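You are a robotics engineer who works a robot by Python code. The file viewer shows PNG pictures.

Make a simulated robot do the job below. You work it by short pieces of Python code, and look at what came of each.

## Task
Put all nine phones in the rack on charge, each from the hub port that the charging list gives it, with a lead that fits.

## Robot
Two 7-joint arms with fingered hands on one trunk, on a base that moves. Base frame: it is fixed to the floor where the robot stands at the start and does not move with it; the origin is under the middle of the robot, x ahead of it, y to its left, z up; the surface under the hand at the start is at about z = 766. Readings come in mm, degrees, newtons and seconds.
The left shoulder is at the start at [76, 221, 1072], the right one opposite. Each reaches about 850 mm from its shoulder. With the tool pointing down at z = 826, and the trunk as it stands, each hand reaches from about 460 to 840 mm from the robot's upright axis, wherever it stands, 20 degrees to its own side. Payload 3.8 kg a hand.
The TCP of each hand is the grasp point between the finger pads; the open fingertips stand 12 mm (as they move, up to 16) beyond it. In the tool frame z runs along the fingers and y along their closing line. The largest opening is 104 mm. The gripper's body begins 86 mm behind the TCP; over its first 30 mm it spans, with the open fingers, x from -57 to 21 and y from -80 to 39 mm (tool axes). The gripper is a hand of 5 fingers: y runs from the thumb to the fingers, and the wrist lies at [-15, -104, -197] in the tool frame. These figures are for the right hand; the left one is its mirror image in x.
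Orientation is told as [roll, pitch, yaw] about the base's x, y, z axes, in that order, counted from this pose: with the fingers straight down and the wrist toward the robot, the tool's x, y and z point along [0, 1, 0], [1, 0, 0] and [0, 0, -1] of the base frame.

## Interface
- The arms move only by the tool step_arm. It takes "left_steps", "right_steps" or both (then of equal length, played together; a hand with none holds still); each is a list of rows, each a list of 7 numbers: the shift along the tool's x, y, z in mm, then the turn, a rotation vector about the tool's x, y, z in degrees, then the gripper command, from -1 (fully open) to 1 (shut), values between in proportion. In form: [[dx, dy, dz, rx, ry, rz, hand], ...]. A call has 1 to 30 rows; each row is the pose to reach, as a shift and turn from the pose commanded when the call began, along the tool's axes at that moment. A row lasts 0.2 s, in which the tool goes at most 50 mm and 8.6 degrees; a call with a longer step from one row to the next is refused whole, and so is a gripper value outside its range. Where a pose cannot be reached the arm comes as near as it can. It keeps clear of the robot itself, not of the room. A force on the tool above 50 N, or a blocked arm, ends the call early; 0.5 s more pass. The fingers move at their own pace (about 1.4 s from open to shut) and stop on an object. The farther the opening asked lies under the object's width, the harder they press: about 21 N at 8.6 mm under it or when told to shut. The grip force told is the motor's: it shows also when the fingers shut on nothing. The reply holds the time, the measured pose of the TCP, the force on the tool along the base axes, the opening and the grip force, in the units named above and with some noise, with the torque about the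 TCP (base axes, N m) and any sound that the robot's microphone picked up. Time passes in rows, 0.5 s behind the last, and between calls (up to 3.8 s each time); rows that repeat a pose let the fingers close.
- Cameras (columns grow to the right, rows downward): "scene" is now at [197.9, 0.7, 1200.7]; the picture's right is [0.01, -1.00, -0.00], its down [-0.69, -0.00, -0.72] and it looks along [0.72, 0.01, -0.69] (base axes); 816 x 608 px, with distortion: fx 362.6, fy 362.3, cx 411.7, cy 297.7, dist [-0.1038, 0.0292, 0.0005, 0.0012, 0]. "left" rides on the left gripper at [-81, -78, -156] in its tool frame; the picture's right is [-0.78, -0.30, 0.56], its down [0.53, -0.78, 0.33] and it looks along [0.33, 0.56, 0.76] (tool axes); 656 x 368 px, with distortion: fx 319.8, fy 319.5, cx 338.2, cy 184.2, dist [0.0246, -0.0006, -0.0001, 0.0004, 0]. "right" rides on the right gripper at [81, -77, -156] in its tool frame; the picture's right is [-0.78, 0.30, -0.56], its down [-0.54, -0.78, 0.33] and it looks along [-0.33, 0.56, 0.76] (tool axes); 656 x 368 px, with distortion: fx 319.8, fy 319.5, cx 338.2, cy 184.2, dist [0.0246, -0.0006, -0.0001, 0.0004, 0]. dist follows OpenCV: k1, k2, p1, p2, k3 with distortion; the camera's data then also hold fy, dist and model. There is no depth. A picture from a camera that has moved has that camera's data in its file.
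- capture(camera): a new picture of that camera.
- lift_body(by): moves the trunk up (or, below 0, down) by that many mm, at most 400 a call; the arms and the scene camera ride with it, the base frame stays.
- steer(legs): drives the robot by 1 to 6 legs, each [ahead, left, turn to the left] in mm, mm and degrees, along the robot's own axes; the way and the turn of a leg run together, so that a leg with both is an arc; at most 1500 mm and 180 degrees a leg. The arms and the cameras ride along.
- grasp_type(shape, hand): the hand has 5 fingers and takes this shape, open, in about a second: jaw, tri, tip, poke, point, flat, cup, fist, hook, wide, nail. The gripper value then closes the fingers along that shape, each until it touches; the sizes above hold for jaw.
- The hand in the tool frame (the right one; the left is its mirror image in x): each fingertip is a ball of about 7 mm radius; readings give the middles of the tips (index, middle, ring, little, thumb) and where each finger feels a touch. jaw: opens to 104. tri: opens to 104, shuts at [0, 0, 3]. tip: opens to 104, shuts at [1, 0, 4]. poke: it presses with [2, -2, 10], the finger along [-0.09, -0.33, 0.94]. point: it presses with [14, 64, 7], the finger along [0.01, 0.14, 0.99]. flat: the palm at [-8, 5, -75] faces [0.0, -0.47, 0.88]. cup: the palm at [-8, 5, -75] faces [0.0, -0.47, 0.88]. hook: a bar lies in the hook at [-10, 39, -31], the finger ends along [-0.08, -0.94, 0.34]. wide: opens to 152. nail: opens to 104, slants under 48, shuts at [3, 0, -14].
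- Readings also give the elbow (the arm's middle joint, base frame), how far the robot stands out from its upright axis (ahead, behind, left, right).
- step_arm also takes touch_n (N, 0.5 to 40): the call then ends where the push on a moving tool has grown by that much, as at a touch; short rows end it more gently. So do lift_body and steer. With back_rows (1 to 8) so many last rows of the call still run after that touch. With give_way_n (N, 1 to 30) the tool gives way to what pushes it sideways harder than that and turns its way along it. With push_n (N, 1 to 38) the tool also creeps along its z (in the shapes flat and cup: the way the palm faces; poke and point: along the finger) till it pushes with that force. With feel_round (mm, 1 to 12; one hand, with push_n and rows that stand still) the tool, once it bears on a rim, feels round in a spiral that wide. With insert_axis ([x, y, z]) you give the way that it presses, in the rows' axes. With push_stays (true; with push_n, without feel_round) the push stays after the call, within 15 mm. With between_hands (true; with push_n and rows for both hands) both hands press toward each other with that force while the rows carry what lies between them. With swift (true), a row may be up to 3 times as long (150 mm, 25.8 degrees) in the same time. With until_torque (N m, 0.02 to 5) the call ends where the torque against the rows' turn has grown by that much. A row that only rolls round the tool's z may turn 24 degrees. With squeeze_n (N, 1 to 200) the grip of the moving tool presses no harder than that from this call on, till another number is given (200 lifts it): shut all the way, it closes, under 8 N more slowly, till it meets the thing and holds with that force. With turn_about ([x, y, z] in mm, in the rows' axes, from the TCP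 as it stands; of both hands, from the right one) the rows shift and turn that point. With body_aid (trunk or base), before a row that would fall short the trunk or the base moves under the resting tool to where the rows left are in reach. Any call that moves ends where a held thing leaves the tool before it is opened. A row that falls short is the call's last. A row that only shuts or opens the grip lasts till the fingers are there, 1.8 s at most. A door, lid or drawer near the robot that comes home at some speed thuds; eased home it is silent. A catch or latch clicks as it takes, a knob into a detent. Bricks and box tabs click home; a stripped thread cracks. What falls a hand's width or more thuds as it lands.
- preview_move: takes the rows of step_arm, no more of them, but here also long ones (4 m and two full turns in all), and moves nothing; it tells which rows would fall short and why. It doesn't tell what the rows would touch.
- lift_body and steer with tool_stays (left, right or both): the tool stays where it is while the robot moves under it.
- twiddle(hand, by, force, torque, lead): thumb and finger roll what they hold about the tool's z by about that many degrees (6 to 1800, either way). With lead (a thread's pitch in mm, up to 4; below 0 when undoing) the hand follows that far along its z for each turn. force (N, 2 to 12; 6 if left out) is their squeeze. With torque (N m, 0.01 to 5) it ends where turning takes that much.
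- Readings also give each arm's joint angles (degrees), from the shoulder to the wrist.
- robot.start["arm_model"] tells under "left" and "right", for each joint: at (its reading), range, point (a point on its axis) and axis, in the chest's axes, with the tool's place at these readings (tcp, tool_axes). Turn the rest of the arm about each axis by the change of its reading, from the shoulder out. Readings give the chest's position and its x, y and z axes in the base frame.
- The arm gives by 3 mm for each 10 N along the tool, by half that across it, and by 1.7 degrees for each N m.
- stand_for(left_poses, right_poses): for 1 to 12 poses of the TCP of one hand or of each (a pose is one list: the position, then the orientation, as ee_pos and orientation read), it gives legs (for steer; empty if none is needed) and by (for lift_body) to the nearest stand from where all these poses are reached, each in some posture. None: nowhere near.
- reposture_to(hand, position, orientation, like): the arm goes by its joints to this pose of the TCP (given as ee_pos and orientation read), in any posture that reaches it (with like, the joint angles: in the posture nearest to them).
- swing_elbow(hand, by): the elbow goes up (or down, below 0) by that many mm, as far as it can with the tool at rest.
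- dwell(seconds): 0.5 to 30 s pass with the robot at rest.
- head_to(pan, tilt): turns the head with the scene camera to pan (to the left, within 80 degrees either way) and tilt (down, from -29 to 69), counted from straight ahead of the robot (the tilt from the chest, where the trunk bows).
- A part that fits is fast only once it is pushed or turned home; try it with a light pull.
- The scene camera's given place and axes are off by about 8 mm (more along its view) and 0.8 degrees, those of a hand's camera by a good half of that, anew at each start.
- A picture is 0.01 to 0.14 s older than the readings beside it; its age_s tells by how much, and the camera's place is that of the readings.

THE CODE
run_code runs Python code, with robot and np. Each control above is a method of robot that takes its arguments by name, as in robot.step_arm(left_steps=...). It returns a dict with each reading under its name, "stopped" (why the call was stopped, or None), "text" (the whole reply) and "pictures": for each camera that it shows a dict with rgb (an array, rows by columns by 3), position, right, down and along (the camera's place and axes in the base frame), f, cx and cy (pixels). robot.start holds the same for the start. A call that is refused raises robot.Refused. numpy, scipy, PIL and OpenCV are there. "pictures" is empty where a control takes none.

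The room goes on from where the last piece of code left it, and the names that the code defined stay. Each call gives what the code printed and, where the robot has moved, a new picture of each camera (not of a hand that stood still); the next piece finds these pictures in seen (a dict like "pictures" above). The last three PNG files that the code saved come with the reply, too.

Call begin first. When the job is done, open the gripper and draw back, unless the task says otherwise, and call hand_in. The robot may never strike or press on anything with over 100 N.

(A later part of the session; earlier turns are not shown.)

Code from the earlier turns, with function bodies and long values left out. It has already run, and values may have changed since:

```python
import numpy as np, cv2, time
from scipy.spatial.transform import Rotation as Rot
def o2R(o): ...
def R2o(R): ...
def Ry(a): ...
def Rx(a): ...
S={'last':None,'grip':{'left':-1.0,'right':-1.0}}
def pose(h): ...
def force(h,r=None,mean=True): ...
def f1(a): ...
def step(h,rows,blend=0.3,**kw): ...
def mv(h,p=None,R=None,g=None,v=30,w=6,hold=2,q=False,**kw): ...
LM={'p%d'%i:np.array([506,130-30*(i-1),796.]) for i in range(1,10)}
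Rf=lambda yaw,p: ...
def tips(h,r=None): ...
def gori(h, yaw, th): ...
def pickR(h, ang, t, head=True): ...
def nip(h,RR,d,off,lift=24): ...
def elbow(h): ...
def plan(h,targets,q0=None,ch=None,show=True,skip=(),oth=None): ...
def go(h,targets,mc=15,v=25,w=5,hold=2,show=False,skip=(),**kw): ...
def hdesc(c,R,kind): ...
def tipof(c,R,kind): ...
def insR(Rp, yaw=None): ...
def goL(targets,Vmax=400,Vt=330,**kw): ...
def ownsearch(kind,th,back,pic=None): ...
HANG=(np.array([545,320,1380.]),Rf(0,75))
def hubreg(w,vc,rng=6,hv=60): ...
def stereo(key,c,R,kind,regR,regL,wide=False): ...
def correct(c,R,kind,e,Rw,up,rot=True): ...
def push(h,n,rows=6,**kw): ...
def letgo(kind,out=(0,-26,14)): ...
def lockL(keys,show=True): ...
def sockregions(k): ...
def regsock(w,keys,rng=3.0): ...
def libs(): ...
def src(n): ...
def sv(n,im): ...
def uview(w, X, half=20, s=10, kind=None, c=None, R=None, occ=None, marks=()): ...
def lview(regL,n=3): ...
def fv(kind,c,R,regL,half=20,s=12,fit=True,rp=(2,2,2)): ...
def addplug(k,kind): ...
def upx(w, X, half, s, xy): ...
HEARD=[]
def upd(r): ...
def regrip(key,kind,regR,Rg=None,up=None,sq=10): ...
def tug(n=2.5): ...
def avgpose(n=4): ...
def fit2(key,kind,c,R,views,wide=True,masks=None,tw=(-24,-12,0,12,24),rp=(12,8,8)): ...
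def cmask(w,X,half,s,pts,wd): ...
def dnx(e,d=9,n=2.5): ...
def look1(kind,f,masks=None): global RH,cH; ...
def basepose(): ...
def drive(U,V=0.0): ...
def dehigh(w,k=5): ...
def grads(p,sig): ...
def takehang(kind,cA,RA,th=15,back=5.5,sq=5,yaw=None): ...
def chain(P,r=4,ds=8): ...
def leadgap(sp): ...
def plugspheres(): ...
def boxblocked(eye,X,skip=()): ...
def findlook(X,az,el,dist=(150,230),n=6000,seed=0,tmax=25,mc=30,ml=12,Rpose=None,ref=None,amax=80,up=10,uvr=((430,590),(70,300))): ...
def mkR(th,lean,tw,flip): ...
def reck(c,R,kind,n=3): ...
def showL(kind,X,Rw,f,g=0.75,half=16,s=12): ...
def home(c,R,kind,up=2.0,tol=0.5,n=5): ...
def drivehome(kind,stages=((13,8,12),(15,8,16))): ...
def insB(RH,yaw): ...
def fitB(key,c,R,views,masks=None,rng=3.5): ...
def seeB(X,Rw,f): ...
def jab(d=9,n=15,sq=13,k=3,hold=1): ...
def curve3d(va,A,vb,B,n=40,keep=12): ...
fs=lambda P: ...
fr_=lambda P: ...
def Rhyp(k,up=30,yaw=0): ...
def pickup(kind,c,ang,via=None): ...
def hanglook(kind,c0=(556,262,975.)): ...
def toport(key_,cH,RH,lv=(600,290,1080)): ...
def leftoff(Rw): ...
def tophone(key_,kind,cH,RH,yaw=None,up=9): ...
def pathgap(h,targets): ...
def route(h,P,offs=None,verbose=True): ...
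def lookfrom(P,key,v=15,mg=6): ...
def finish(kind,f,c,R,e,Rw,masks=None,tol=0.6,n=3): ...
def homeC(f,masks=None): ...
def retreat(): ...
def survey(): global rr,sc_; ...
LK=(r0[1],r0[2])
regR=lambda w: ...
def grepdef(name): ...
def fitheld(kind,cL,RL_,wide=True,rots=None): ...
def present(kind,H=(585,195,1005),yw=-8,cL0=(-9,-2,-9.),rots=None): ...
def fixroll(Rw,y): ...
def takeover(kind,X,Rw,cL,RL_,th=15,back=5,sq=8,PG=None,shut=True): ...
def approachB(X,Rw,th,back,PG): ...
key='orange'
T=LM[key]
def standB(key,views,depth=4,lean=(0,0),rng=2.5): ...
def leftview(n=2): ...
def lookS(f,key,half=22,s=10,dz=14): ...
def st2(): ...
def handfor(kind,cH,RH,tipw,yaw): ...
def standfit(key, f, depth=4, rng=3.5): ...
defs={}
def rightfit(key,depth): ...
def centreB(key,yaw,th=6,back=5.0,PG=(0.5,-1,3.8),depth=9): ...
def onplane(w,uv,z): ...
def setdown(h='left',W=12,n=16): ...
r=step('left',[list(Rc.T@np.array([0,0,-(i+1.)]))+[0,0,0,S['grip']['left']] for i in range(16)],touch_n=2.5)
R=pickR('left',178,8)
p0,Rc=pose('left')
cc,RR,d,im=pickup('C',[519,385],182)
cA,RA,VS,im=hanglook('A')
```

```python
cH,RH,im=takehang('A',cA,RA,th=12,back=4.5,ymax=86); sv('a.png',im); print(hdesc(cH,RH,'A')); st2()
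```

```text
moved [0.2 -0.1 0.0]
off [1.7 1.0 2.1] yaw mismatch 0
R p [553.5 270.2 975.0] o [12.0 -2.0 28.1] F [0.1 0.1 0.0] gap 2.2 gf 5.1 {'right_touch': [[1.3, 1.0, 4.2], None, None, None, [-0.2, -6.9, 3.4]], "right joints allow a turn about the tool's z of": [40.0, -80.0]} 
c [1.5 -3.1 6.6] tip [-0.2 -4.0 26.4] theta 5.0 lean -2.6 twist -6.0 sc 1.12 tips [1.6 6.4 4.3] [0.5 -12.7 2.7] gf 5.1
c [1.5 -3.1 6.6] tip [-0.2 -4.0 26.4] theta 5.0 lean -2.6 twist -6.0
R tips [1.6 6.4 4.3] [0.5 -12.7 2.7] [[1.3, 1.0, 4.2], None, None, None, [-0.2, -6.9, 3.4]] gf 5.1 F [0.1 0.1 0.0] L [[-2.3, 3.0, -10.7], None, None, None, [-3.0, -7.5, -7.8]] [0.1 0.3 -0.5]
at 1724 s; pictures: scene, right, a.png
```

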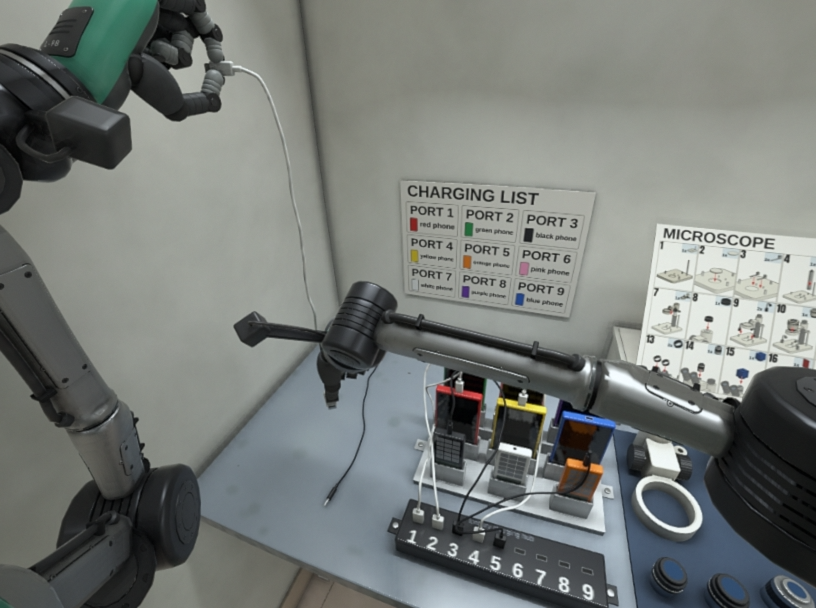

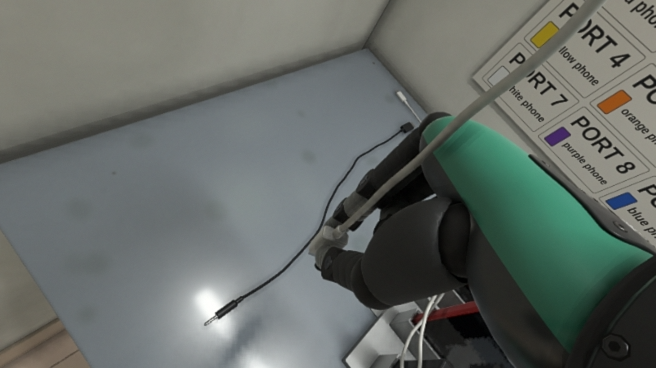

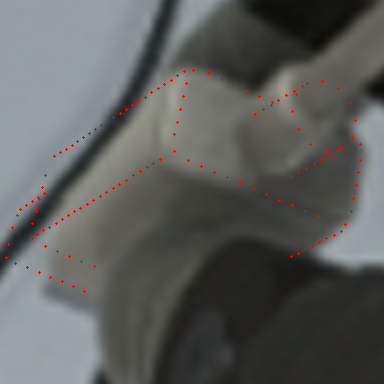

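```python
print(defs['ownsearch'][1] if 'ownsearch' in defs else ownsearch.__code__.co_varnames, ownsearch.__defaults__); print(defs['insR'][1])
code='''
def span(): return round(float(np.linalg.norm(pose('left')[0]-pose('right')[0])))
def toport1(lv):
    step('right',[[0,0,0,0,0,0,1]]*3,squeeze_n=8)
    go('right',([535,215,1010],gori('right',15,-15)),v=15); goL((np.array([590,310,1270.]),Rf(0,65)),v=15,w=4); print(span())
    go('right',([490,115,1000],gori('right',5,-15)),v=15); print(span()); goL((np.array([600,265,1160.]),Rf(0,55)),v=15,w=4)
    go('right',([485,30,990],gori('right',0,-13)),v=15); print(span()); goL((np.array(lv,float),Rf(-10,48)),v=15,w=4); print(span())
'''
open('/workdir/runs/start0/lib51.py','w').write(code); exec(code)
key='p6'; T=LM[key]; toport1((595,205,1060))
r=ownsearch('A',12,4.5); print(len(r)); cH,RH=r[0],r[1]; sv('a.png',r[-1]); print(hdesc(cH,RH,'A'))
```

```text
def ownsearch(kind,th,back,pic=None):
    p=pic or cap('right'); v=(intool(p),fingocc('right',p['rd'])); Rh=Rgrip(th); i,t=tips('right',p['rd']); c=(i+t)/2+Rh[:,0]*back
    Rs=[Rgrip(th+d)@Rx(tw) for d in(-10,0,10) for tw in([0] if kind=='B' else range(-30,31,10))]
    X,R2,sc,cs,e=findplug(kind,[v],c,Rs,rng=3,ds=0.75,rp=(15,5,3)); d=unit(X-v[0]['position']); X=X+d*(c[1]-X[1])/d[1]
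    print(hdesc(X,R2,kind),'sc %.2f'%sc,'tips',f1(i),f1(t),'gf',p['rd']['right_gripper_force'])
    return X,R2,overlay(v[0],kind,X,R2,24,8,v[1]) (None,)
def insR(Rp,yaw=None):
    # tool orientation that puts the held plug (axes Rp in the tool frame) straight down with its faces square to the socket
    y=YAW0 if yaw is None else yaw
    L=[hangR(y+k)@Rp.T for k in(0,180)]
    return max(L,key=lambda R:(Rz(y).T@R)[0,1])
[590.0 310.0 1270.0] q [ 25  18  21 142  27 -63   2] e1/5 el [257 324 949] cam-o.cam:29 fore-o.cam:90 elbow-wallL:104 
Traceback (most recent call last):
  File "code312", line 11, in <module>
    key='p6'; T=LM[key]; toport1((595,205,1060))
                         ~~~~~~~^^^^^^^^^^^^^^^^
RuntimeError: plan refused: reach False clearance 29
at 1726 s; pictures: scene, right
```

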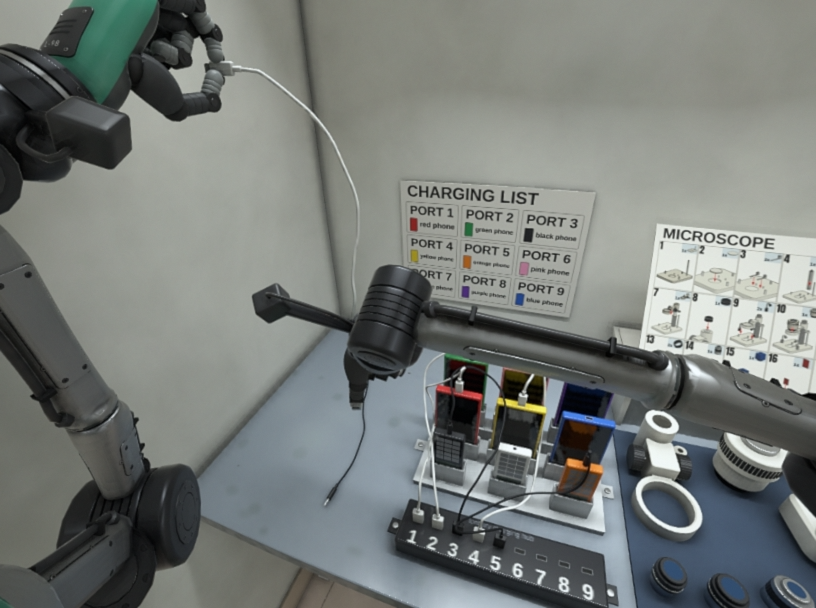

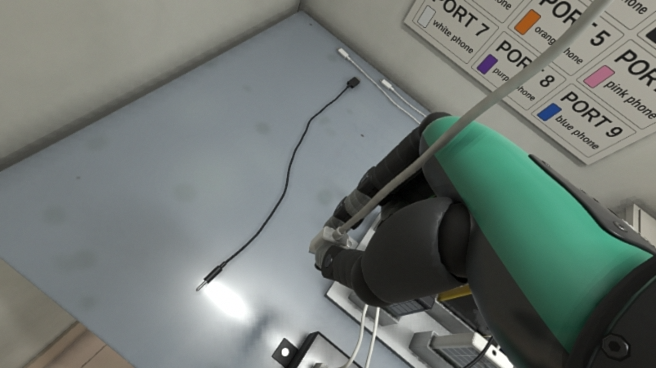

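```python
code='''
def toport1(lv,first=True):
    if first:
        step('right',[[0,0,0,0,0,0,1]]*3,squeeze_n=8); go('right',([535,215,1010],gori('right',15,-15)),v=15)
    goL((np.array([605,320,1275.]),Rf(0,65)),v=15,w=4); print(span())
    go('right',([490,115,1000],gori('right',5,-15)),v=15); print(span()); goL((np.array([615,280,1160.]),Rf(0,53)),v=15,w=4)
    go('right',([485,30,990],gori('right',0,-13)),v=15); print(span()); goL((np.array(lv,float),Rf(-10,45)),v=15,w=4); print(span())
'''
open('/workdir/runs/start0/lib52.py','w').write(code); exec(code)
toport1((605,210,1055),False)
r=ownsearch('A',12,4.5); cH,RH=r[0],r[1]; sv('a.png',r[-1])
```

```text
294
362
[615.0 280.0 1160.0] q [ 14  13  14 140  18 -61   2] e0/0 el [209 293 923] cam-o.cam:6 elbow-wallL:131 wrist-wallL:148 
Traceback (most recent call last):
  File "code313", line 10, in <module>
    toport1((605,210,1055),False)
    ~~~~~~~^^^^^^^^^^^^^^^^^^^^^^
RuntimeError: plan refused: reach True clearance 6
at 1731 s; pictures: scene, right, left
```

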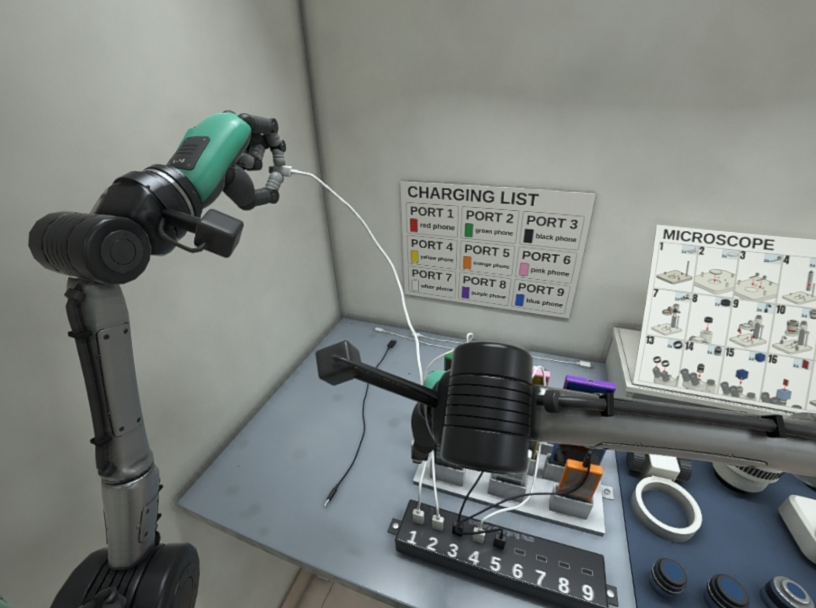

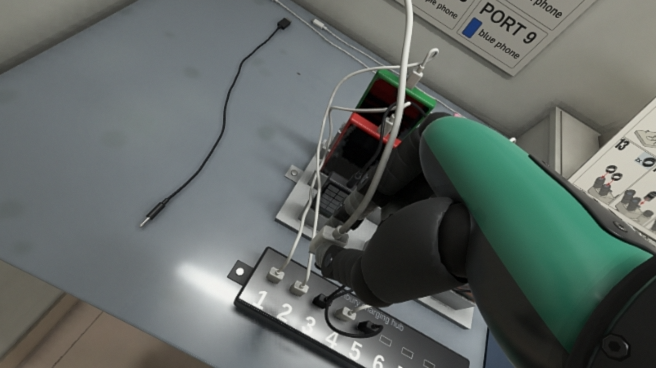

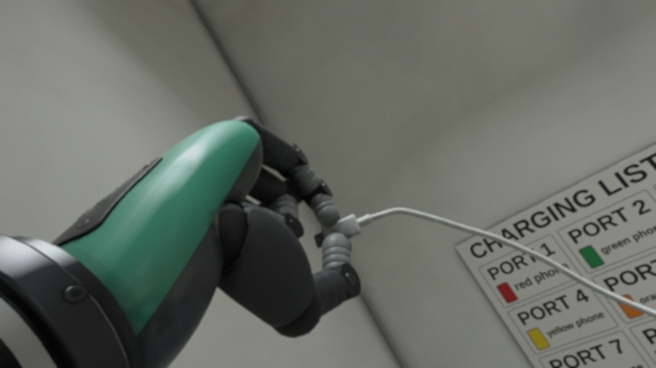

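```python
code='''
def toport1(lv,first=True,vr=-10):
    if first:
        step('right',[[0,0,0,0,0,0,1]]*3,squeeze_n=8); go('right',([535,215,1010],gori('right',15,-15)),v=15)
        goL((np.array([605,320,1275.]),Rf(0,65)),v=15,w=4); print(span())
        go('right',([490,115,1000],gori('right',5,-15)),v=15); print(span())
    goL((np.array([615,310,1170.]),Rf(0,53)),v=15,w=4)
    go('right',([485,40,990],gori('right',0,-13)),v=15); print(span()); goL((np.array([610,250,1090.]),Rf(-5,48)),v=15,w=4)
    go('right',([485,vr,975],gori('right',0,-13)),v=15); print(span()); goL((np.array(lv,float),Rf(-10,45)),v=15,w=4); print(span())
'''
open('/workdir/runs/start0/lib53.py','w').write(code); exec(code)
toport1((605,200,1040),False,-20)
r=ownsearch('A',12,4.5); cH,RH=r[0],r[1]; sv('a.png',r[-1])
```

```text
349
318
258
c [1.1 -4.3 5.9] tip [-3.3 -6.0 25.2] theta 13.0 lean -5.0 twist -9.2 sc 1.24 tips [1.1 4.8 4.8] [-0.6 -13.4 3.1] gf 7.5
at 1740 s; pictures: scene, right, left, a.png
```

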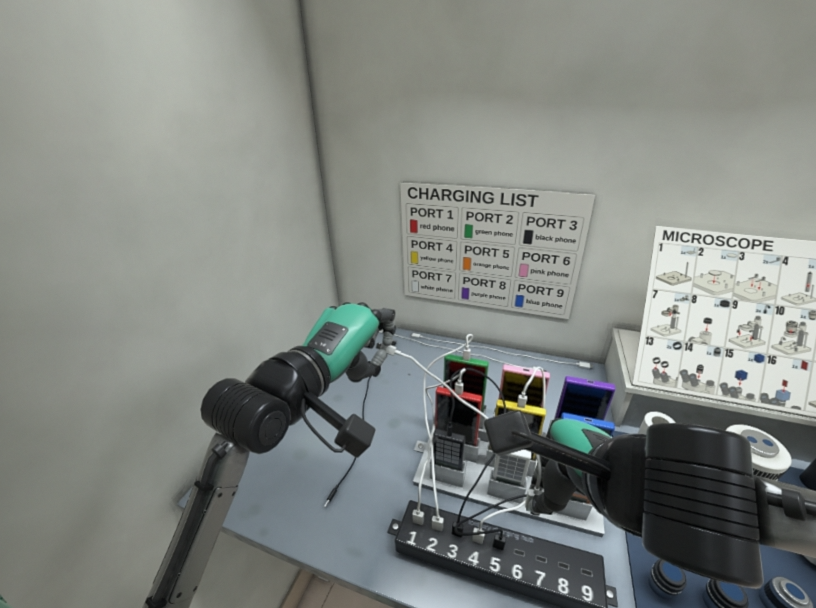

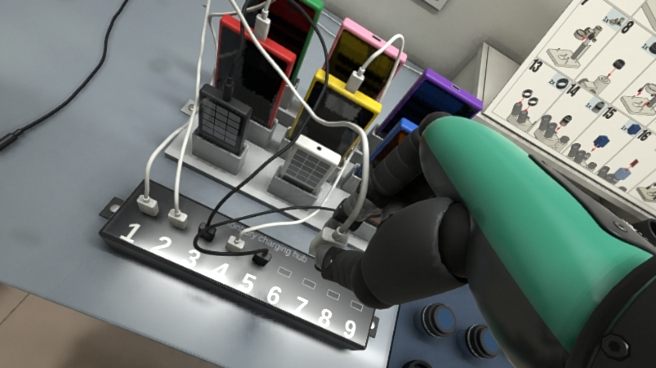

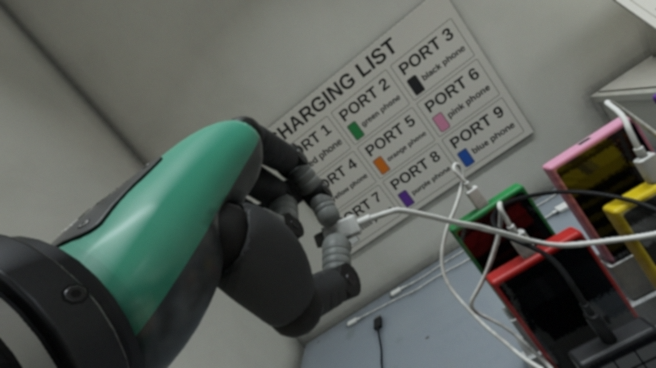

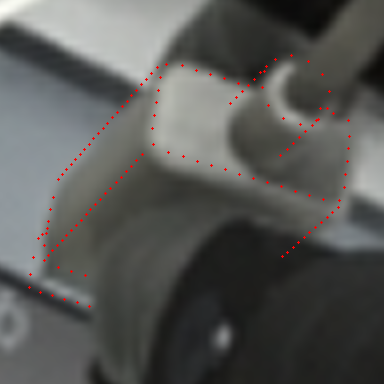

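```python
Rt=insR(RH); pt=T+[0,0,14]-Rt@tipof(cH,RH,'A'); print(f1(R2o(Rt)))
W=[(pt+[-12,-8,70],Rt),(pt,Rt)]; print('lead gap',pathgap('right',W))
go('right',W[0],v=12,hold=0); print(span()); go('right',W[1],v=6,hold=3,touch_n=4); print(span(),force('right'))
print(LK[0],R2o(LK[1]))
res=findlook(T+[0,0,12],(128,170),(14,34),dist=(150,290),ref=LK,ml=20)
```

```text
[13.0 -5.0 -9.9]
lead gap 10
290
319 [-0.12  0.1   0.54]
[501.94 141.26 889.04] [ 33.68 -37.45 -34.03]
100 [510.7 83.0 889.7] [22.1 -44.0 -29.9] [-32   0 -17 132 -12 -12 -15] uv [573. 182.] d 220 az 162 el 29 arm 27 lead 32
102 [493.8 99.5 879.1] [29.0 -31.5 -28.2] [-37 -11 -20 136 -24 -23 -22] uv [545. 102.] d 225 az 165 el 30 arm 27 lead 41
106 [514.1 89.8 870.4] [14.3 -40.9 -26.9] [-29   6 -15 131  -4 -18 -11] uv [551. 164.] d 221 az 157 el 29 arm 48 lead 28
113 [481.0 109.8 875.7] [39.8 -33.2 -45.7] [-37   8 -16 136 -17 -14 -21] uv [505.  77.] d 249 az 156 el 19 arm 35 lead 46
114 [491.1 94.3 878.6] [42.7 -22.3 -47.9] [-30   7 -22 137 -21 -31 -27] uv [475.  74.] d 239 az 159 el 23 arm 27 lead 37
at 1745 s; pictures: scene, right
```

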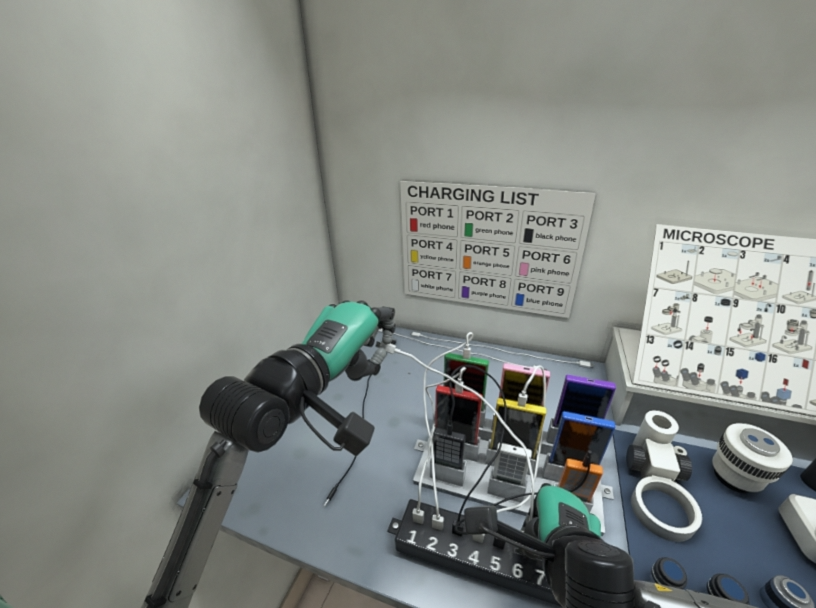

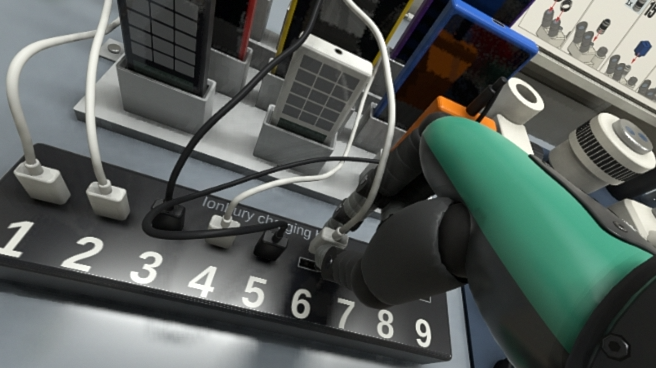

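```python
LK=res[2][1:3]; b=route('left',LK); goL(b[1],v=12,w=4,hold=4)
regR=lambda w:hubreg(w,T[1]); regL,imL=lockL(['p6','p7','p8']); sv('l.png',imL)
out=stereo(key,cH,RH,'A',regR,regL,wide=True); print([type(o) for o in out]); sv('a.png',out[-1])
```

```text
route via ['[514.1 119.8 900.4]'] lead gap 27 clear 32
left lock [0.2 1.0 -0.6] 0.08
tip-socket [2.3 -0.3 14.3] tilt [1.3 -0.1] yaw -0.6 | sc 1.22 [0.1 0.1] reg R [-1.3 -0.2] 0.72 L [0.2 1.0] 0.08 | c [0.5 -4.0 6.2]  theta 12.9 lean -3.9 twist -8.6
[<class 'numpy.ndarray'>, <class 'numpy.ndarray'>, <class 'numpy.ndarray'>, <class 'numpy.ndarray'>, <class 'numpy.ndarray'>]
at 1750 s; pictures: scene, left, l.png, a.png
```

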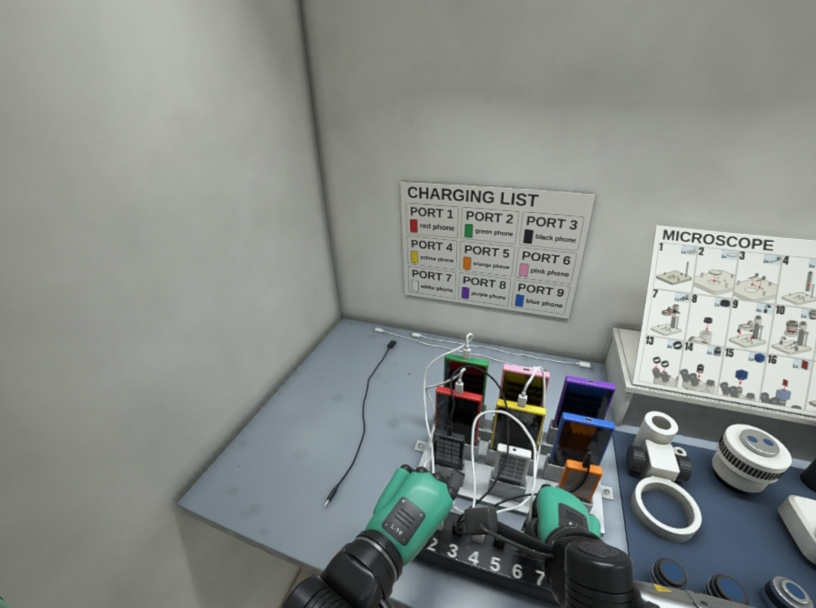

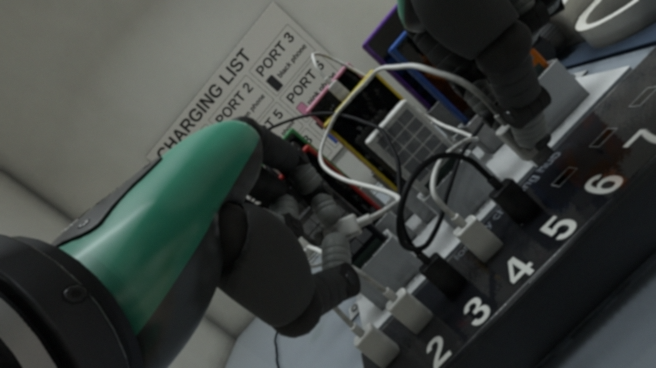

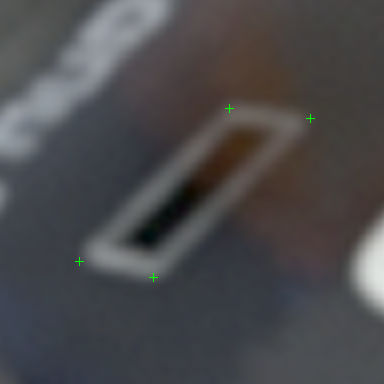

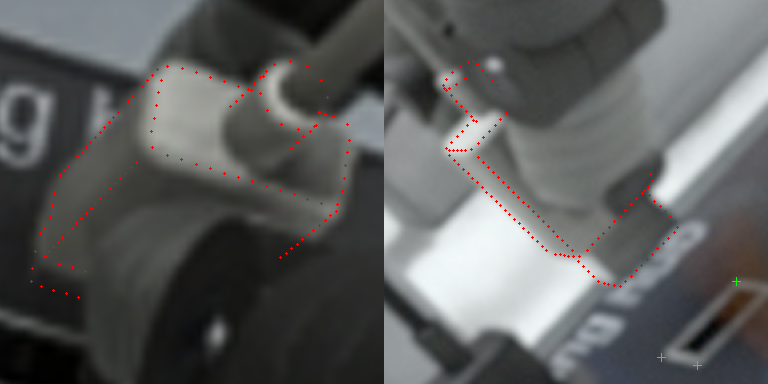

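```python
cH,RH,e,Rw,_=out
X,Rw,e=reck(cH,RH,'A'); correct(cH,RH,'A',e,Rw,6)
r=home(cH,RH,'A',2.5); X,Rw,e=reck(cH,RH,'A'); sv('a.png',showL('A',X,Rw,regL))
```

```text
reckoned tip-socket [2.3 -0.3 14.3] tilt [1.3 -0.1] F [-0.1 -0.1 0.2]
reckoned tip-socket [0.3 0.2 6.9] tilt [1.3 -0.0] F [-0.4 0.2 -0.2]
reckoned tip-socket [0.6 0.1 1.2] tilt [1.3 -0.0] F [-0.2 -0.1 -0.2]
reckoned tip-socket [-0.3 -0.0 2.3] tilt [1.3 -0.0] F [0.2 -0.2 0.1]
reckoned tip-socket [-0.3 -0.0 2.3] tilt [1.3 -0.0] F [0.2 -0.2 0.1]
at 1753 s; pictures: scene, right, a.png
```

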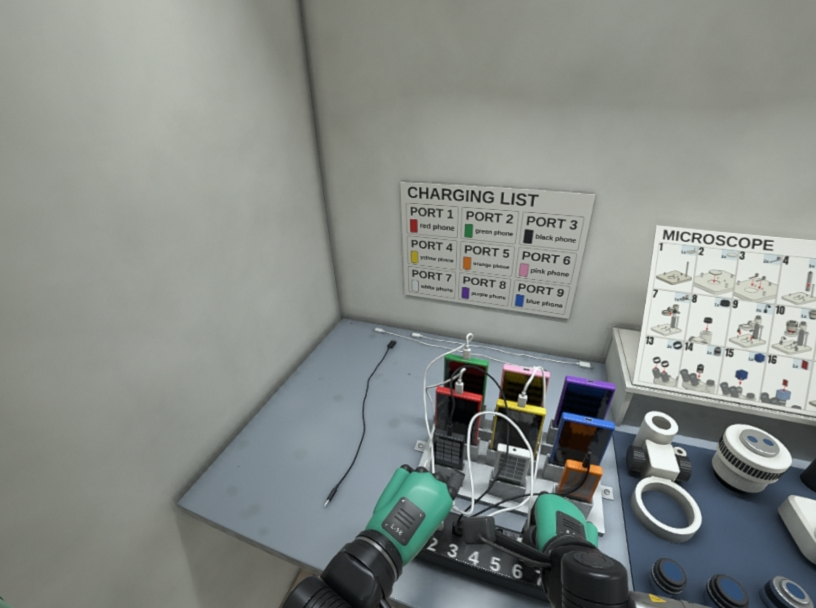

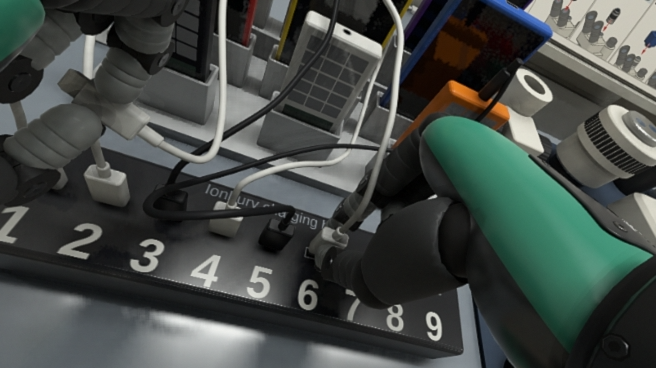

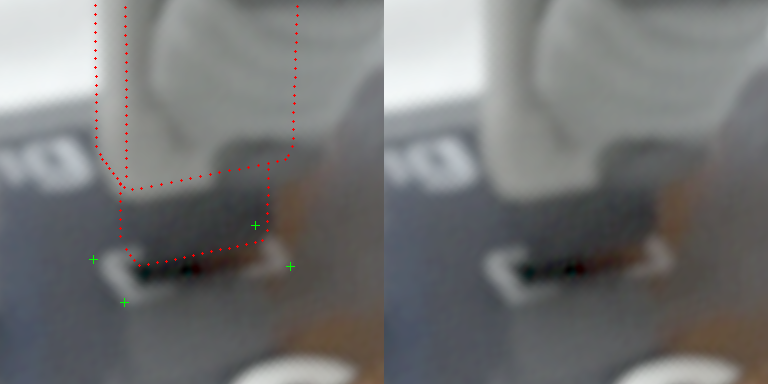

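```python
dnx(e*0.3); push('right',4,4); X,Rw,e=reck(cH,RH,'A'); sv('a.png',showL('A',X,Rw,regL))
```

```text
reckoned tip-socket [-0.1 -0.2 -2.3] tilt [1.3 0.1] F [-0.2 0.0 2.7]
at 1757 s; pictures: scene, right, a.png
```

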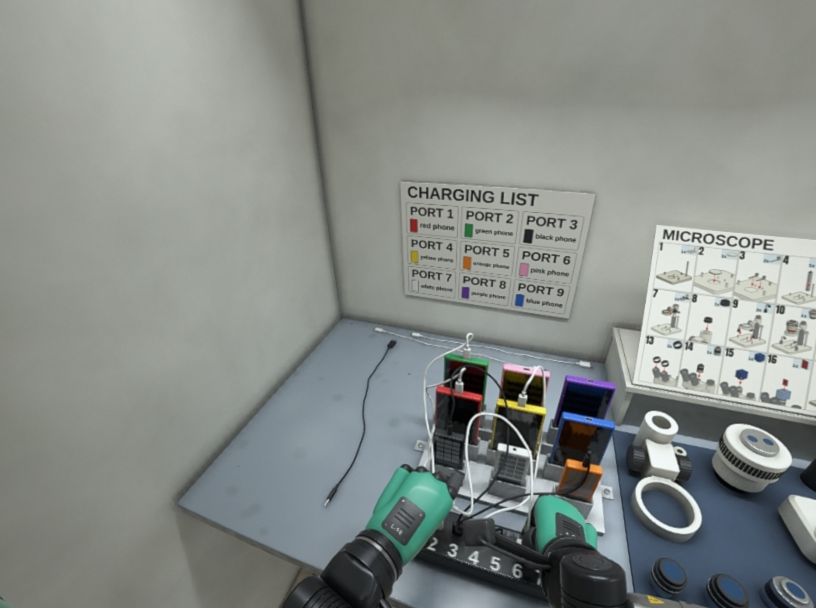

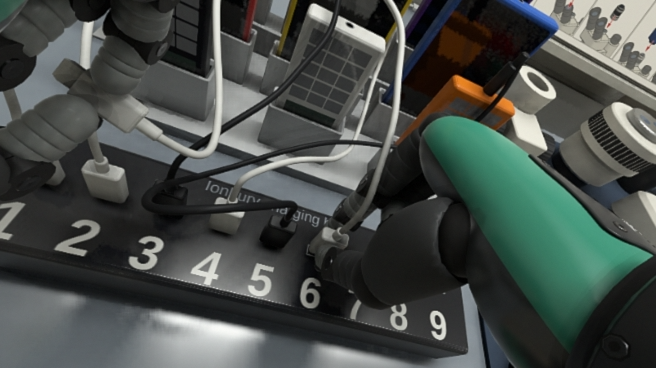

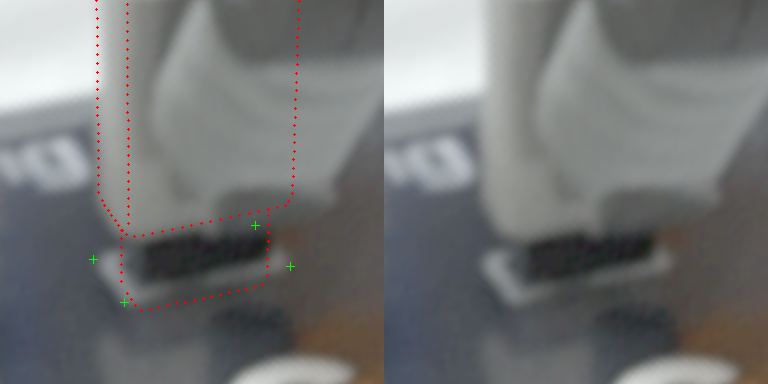

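```python
n0=len(HEARD); drivehome('A'); print(HEARD[n0:])
X,Rw,e=reck(cH,RH,'A'); sv('a.png',showL('A',X,Rw,regL))
if any('snap' in h[1] for h in HEARD[n0:]): letgo('A'); addplug(key,'A')
```

```text
F [-0.4 -1.4 9.3] z 815.2 tips [5.3 4.7 3.8] [1.1 -12.2 1.9]
   HEARD 1760.5 snap
F [0.3 -0.8 12.2] z 811.8 tips [3.3 5.0 3.6] [-0.2 -12.8 3.1]
[(1760.5, 'snap')]
reckoned tip-socket [0.2 0.2 -10.1] tilt [1.6 0.2] F [0.3 -0.8 12.2]
let go, F before [2.1 -0.3 1.2] after [-0.2 0.1 -0.1]
at 1766 s; pictures: scene, right, a.png
```

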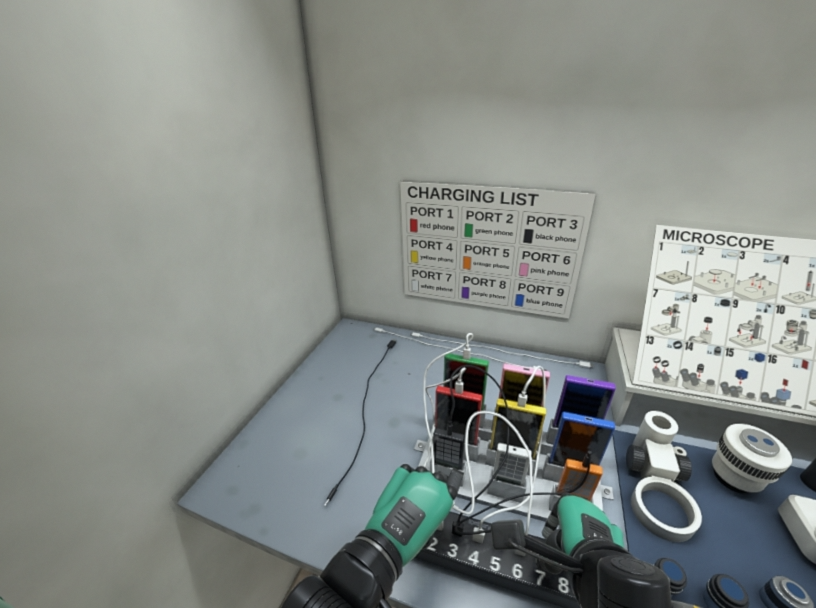

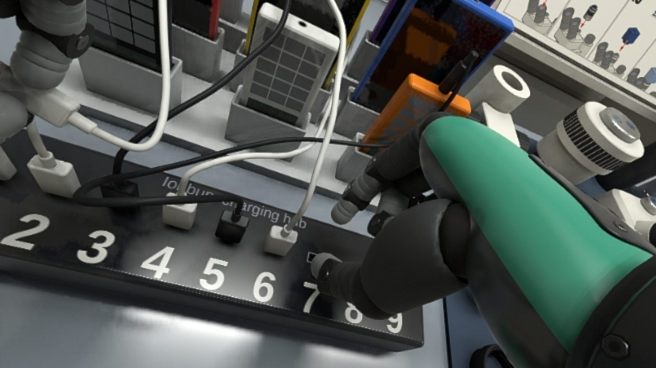

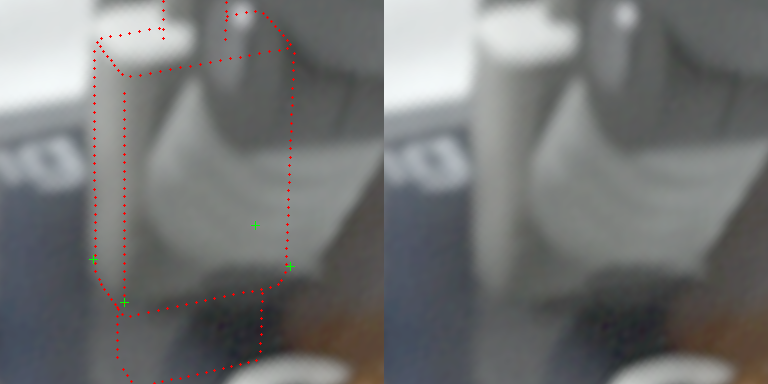

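```python
def backoffR():
    p,R=pose('right'); go('right',(p+[-15,-25,50],R),v=10,hold=0,touch_n=4); go('right',([480,-80,1000],gori('right',10,-18)),v=20)
backoffR()
p,R=pose('left'); H=np.array([590,180,1015.]); Rl=o2R([0,0,-8])@Ry(-58)@Rx(-45)
Rm=R@Rot.from_rotvec(Rot.from_matrix(R.T@Rl).as_rotvec()*0.35).as_matrix()
W=[(np.array([532,135,935.]),Rm),(H-Rl@[-8,-2,-8],Rl)]; print(pathgap('left',W)); plan('left',W)
goL(W[0],v=8,w=4,hold=0)
X,Rw,cL,RL_,im=present('C',H,-8); sv('a.png',im)
```

```text
26
[532.0 135.0 935.0] q [-26  12  -4 138  17 -25   5] e0/0 el [ 16 281 938] thumb-pl_p1:45 thumb-pl_p2:45 thumb-pl_p3:56 
[597.1 179.7 1006.0] q [-10   5   9 131  40 -35  29] e0/0 el [ 88 251 911] index-pl_black:76 thumb-pl_black:90 index-black:92 
held: in left c [-8.7 -1.6 -9.9] axis [ 0.96 -0.01 -0.3 ] width [-0.01  1.   -0.06] sc 1.14 [0.9 0.8]
at 1785 s; pictures: scene, right, left, a.png
```

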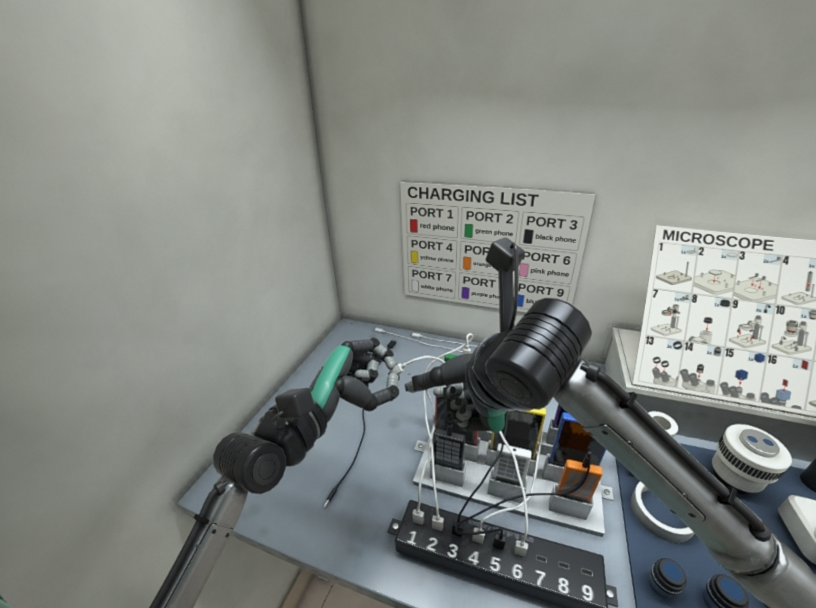

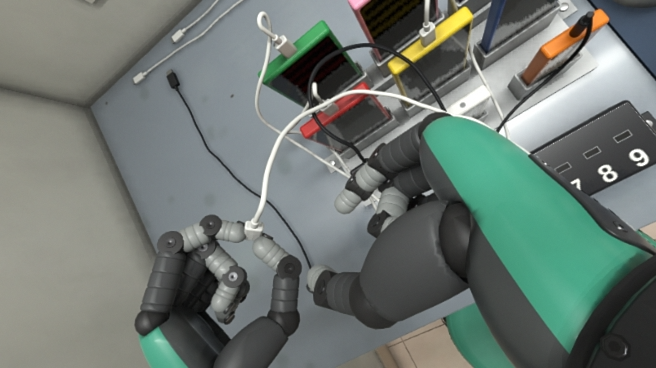

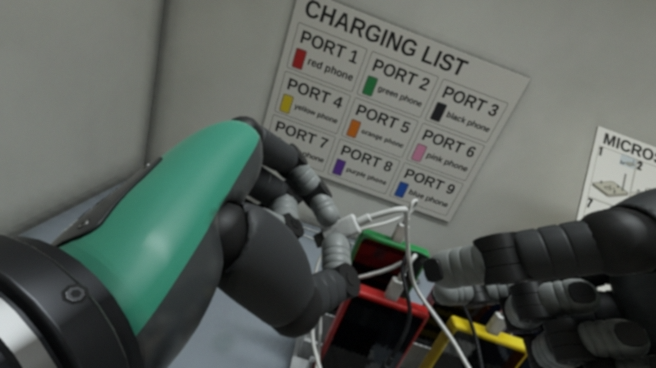

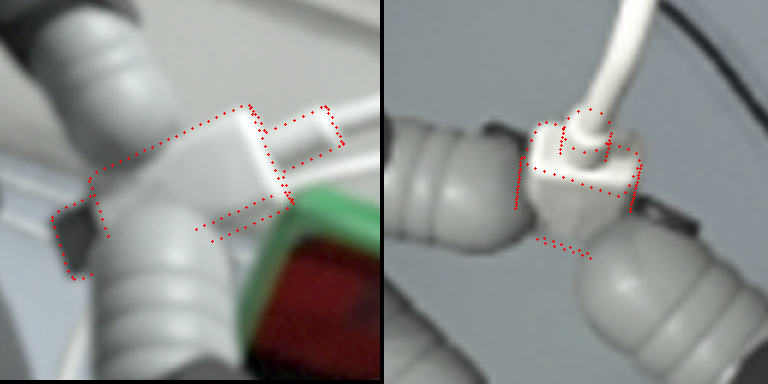

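```python
X,Rw,cH,RH,im=takeover('C',X,Rw,cL,RL_,15,5,8); sv('a.png',im); print(hdesc(cH,RH,'C')); st2()
```

```text
held: in left c [-8.1 -1.0 -9.2] axis [ 0.96  0.   -0.29] width [0.   1.   0.01] sc 1.19 [0.6 0.6]
held: in left c [-8.4 -1.2 -10.0] axis [ 0.95 -0.03 -0.32] width [-0.    1.   -0.09] sc 1.15 [1.0 0.9]
off [0.1 -1.1 0.3]
held: in left c [-8.1 -0.1 -9.2] axis [ 0.96 -0.02 -0.27] width [-0.05  0.96 -0.28] sc 1.24 [0.6 0.6]
off [1.1 0.6 0.1]
held: in left c [-8.3 -0.3 -9.8] axis [ 0.97 -0.03 -0.26] width [-0.04  0.96 -0.27] sc 1.20 [1.4 1.3]
R p [590.5 175.9 1019.2] o [42.5 37.9 -40.7] F [0.7 -0.8 -0.0] gap 0.0 gf 4.5 {'right_touch': [[0.9, 4.0, 4.8], None, None, None, [1.5, -3.4, 3.4]], "right joints allow a turn about the tool's z of": [70.0, -360.0]} 
left force [-0.9 0.8 0.1] (array([2.1, 7.3, 4.9]), array([-0.6, -8.7,  2.7]))
c [-1.4 -0.1 6.7] tip [-6.1 0.6 22.1] theta 16.8 lean 2.3 twist -16.5
R tips [2.1 7.3 4.9] [-0.6 -8.7 2.7] [[0.9, 4.0, 4.8], None, None, None, [1.5, -3.4, 3.4]] gf 4.5 F [0.7 -0.8 -0.0] L [[-3.5, 2.9, -10.0], None, None, None, [-1.8, -8.0, -7.8]] [-0.9 0.8 0.1]
at 1794 s; pictures: scene, right, a.png
```

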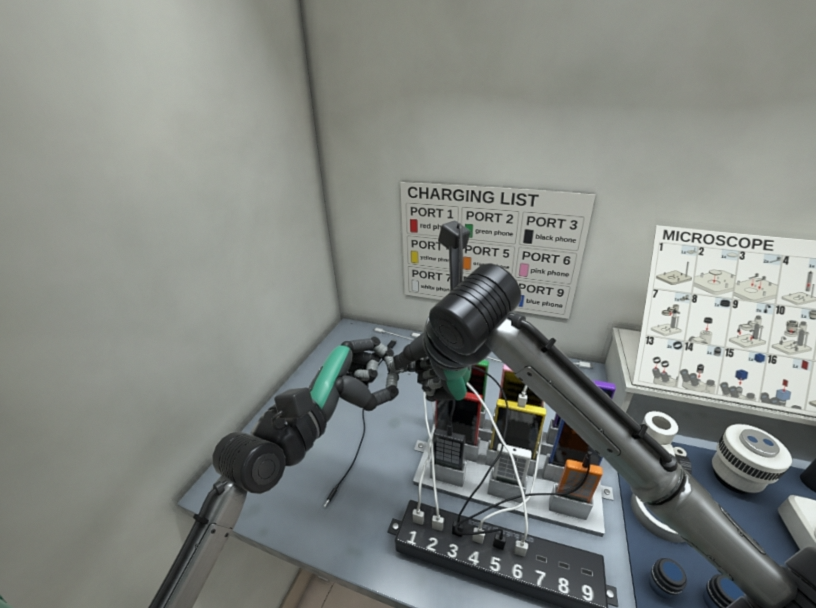

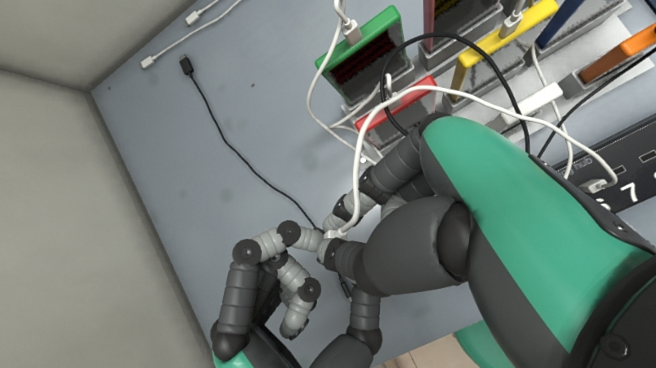

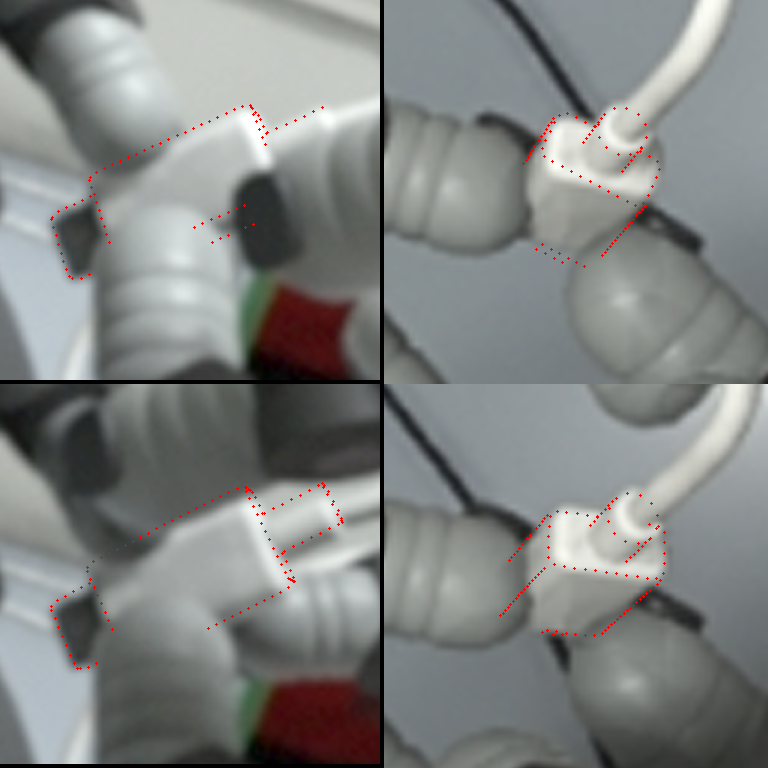

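```python
leftoff(Rw); key='pink'; T=LM[key]
cH=np.array([-2.5,0.5,9.]); RH=mkR(17,2,-10,1); Rt=insR(RH); print(f1(R2o(Rt)))
p,R=pose('left'); goL((p+[10,40,-10],R),v=12,hold=0)
W=[(np.array([580,130,1090.]),Rt),(np.array([590,50,1135.]),Rt)]; plan('right',W)
go('right',W[0],v=10,w=4,hold=0); go('right',W[1],v=10,hold=2,touch_n=3); st2()
```

```text
(array([1.2, 7.8, 5.8]), array([ 0.4, -9.2,  3.6])) [[1.0, 2.8, 5.0], None, None, None, [0.8, -3.6, 3.6]] 3.6
[17.0 2.0 -10.7]
[580.0 130.0 1090.0] q [  82    4  -64   97   41 -101   91] e0/0 el [ 421 -219 1142] index-pl_red:76 curl-pl_red:88 index-red:99 
[590.0 50.0 1135.0] q [  83   16  -56  104   47 -104   84] e0/0 el [ 418 -277 1152] index-pl_red:160 index-pl_green:161 curl-pl_green:178 
R tips [1.2 7.8 5.8] [0.4 -9.2 3.6] [[0.8, 2.1, 5.2], None, None, None, [0.9, -3.2, 4.7]] gf 3.2 F [-0.1 0.2 -0.3] L None [0.5 -0.1 -0.1]
at 1810 s; pictures: scene, right, left
```

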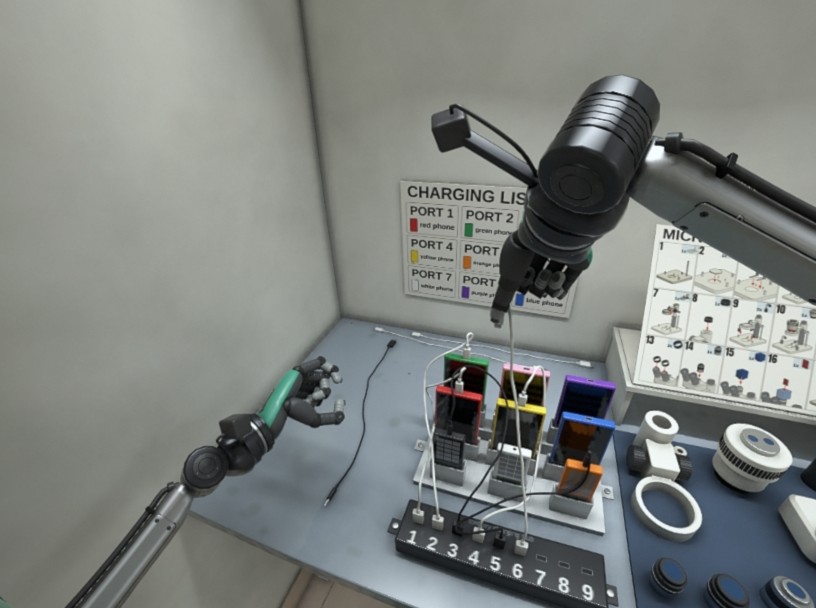

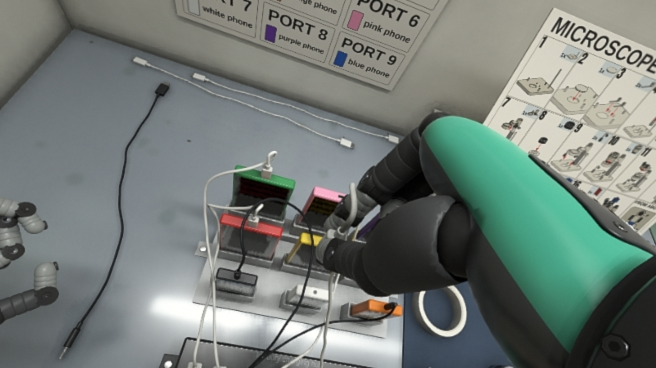

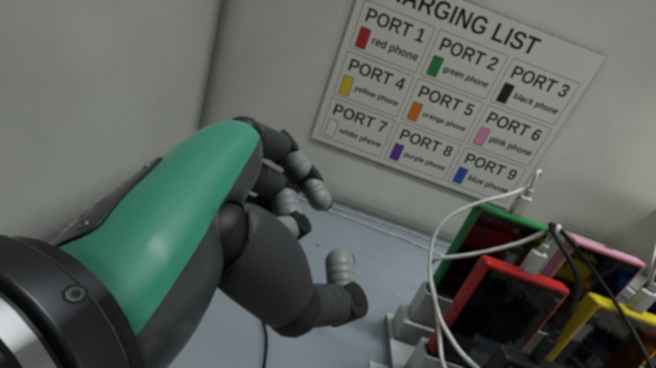

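```python
Xh=pose('right')[0]+[0,0,5]
res=findlook(Xh,(95,135),(-25,15),dist=(200,330),ref=pose('left'),amax=70,ml=20,tmax=12,uvr=((400,600),(60,300)))
b=route('left',res[0][1:3]); goL(b[1],v=15,w=5,hold=3)
w=leftview(); sv('a.png',uview(w,Xh,70,5))
```

```text
104 [580.0 143.1 1026.6] [-53.2 -11.1 10.9] [  3  29   4 132  50 -57  45] uv [571.  68.] d 200 az 132 el 8 arm 137 lead 89
104 [608.9 86.3 1069.1] [-97.7 -18.7 26.2] [ -1  13  -6 119  95 -17   3] uv [472. 200.] d 205 az 135 el -11 arm 81 lead 67
105 [590.2 56.8 1041.8] [-93.1 -16.0 10.3] [  2  20  -9 114 103 -28   2] uv [463. 122.] d 200 az 131 el -15 arm 86 lead 36
107 [607.8 102.5 1106.0] [-66.9 -28.2 2.1] [ 14  36  -4 121  80 -36  22] uv [438. 205.] d 207 az 128 el 13 arm 61 lead 136
107 [601.1 153.1 1053.1] [-51.2 -15.4 3.7] [ 11  39   2 125  64 -52  39] uv [556. 114.] d 207 az 125 el 13 arm 128 lead 110
route via [] lead gap 89 clear 85
at 1813 s; pictures: scene, left, a.png
```

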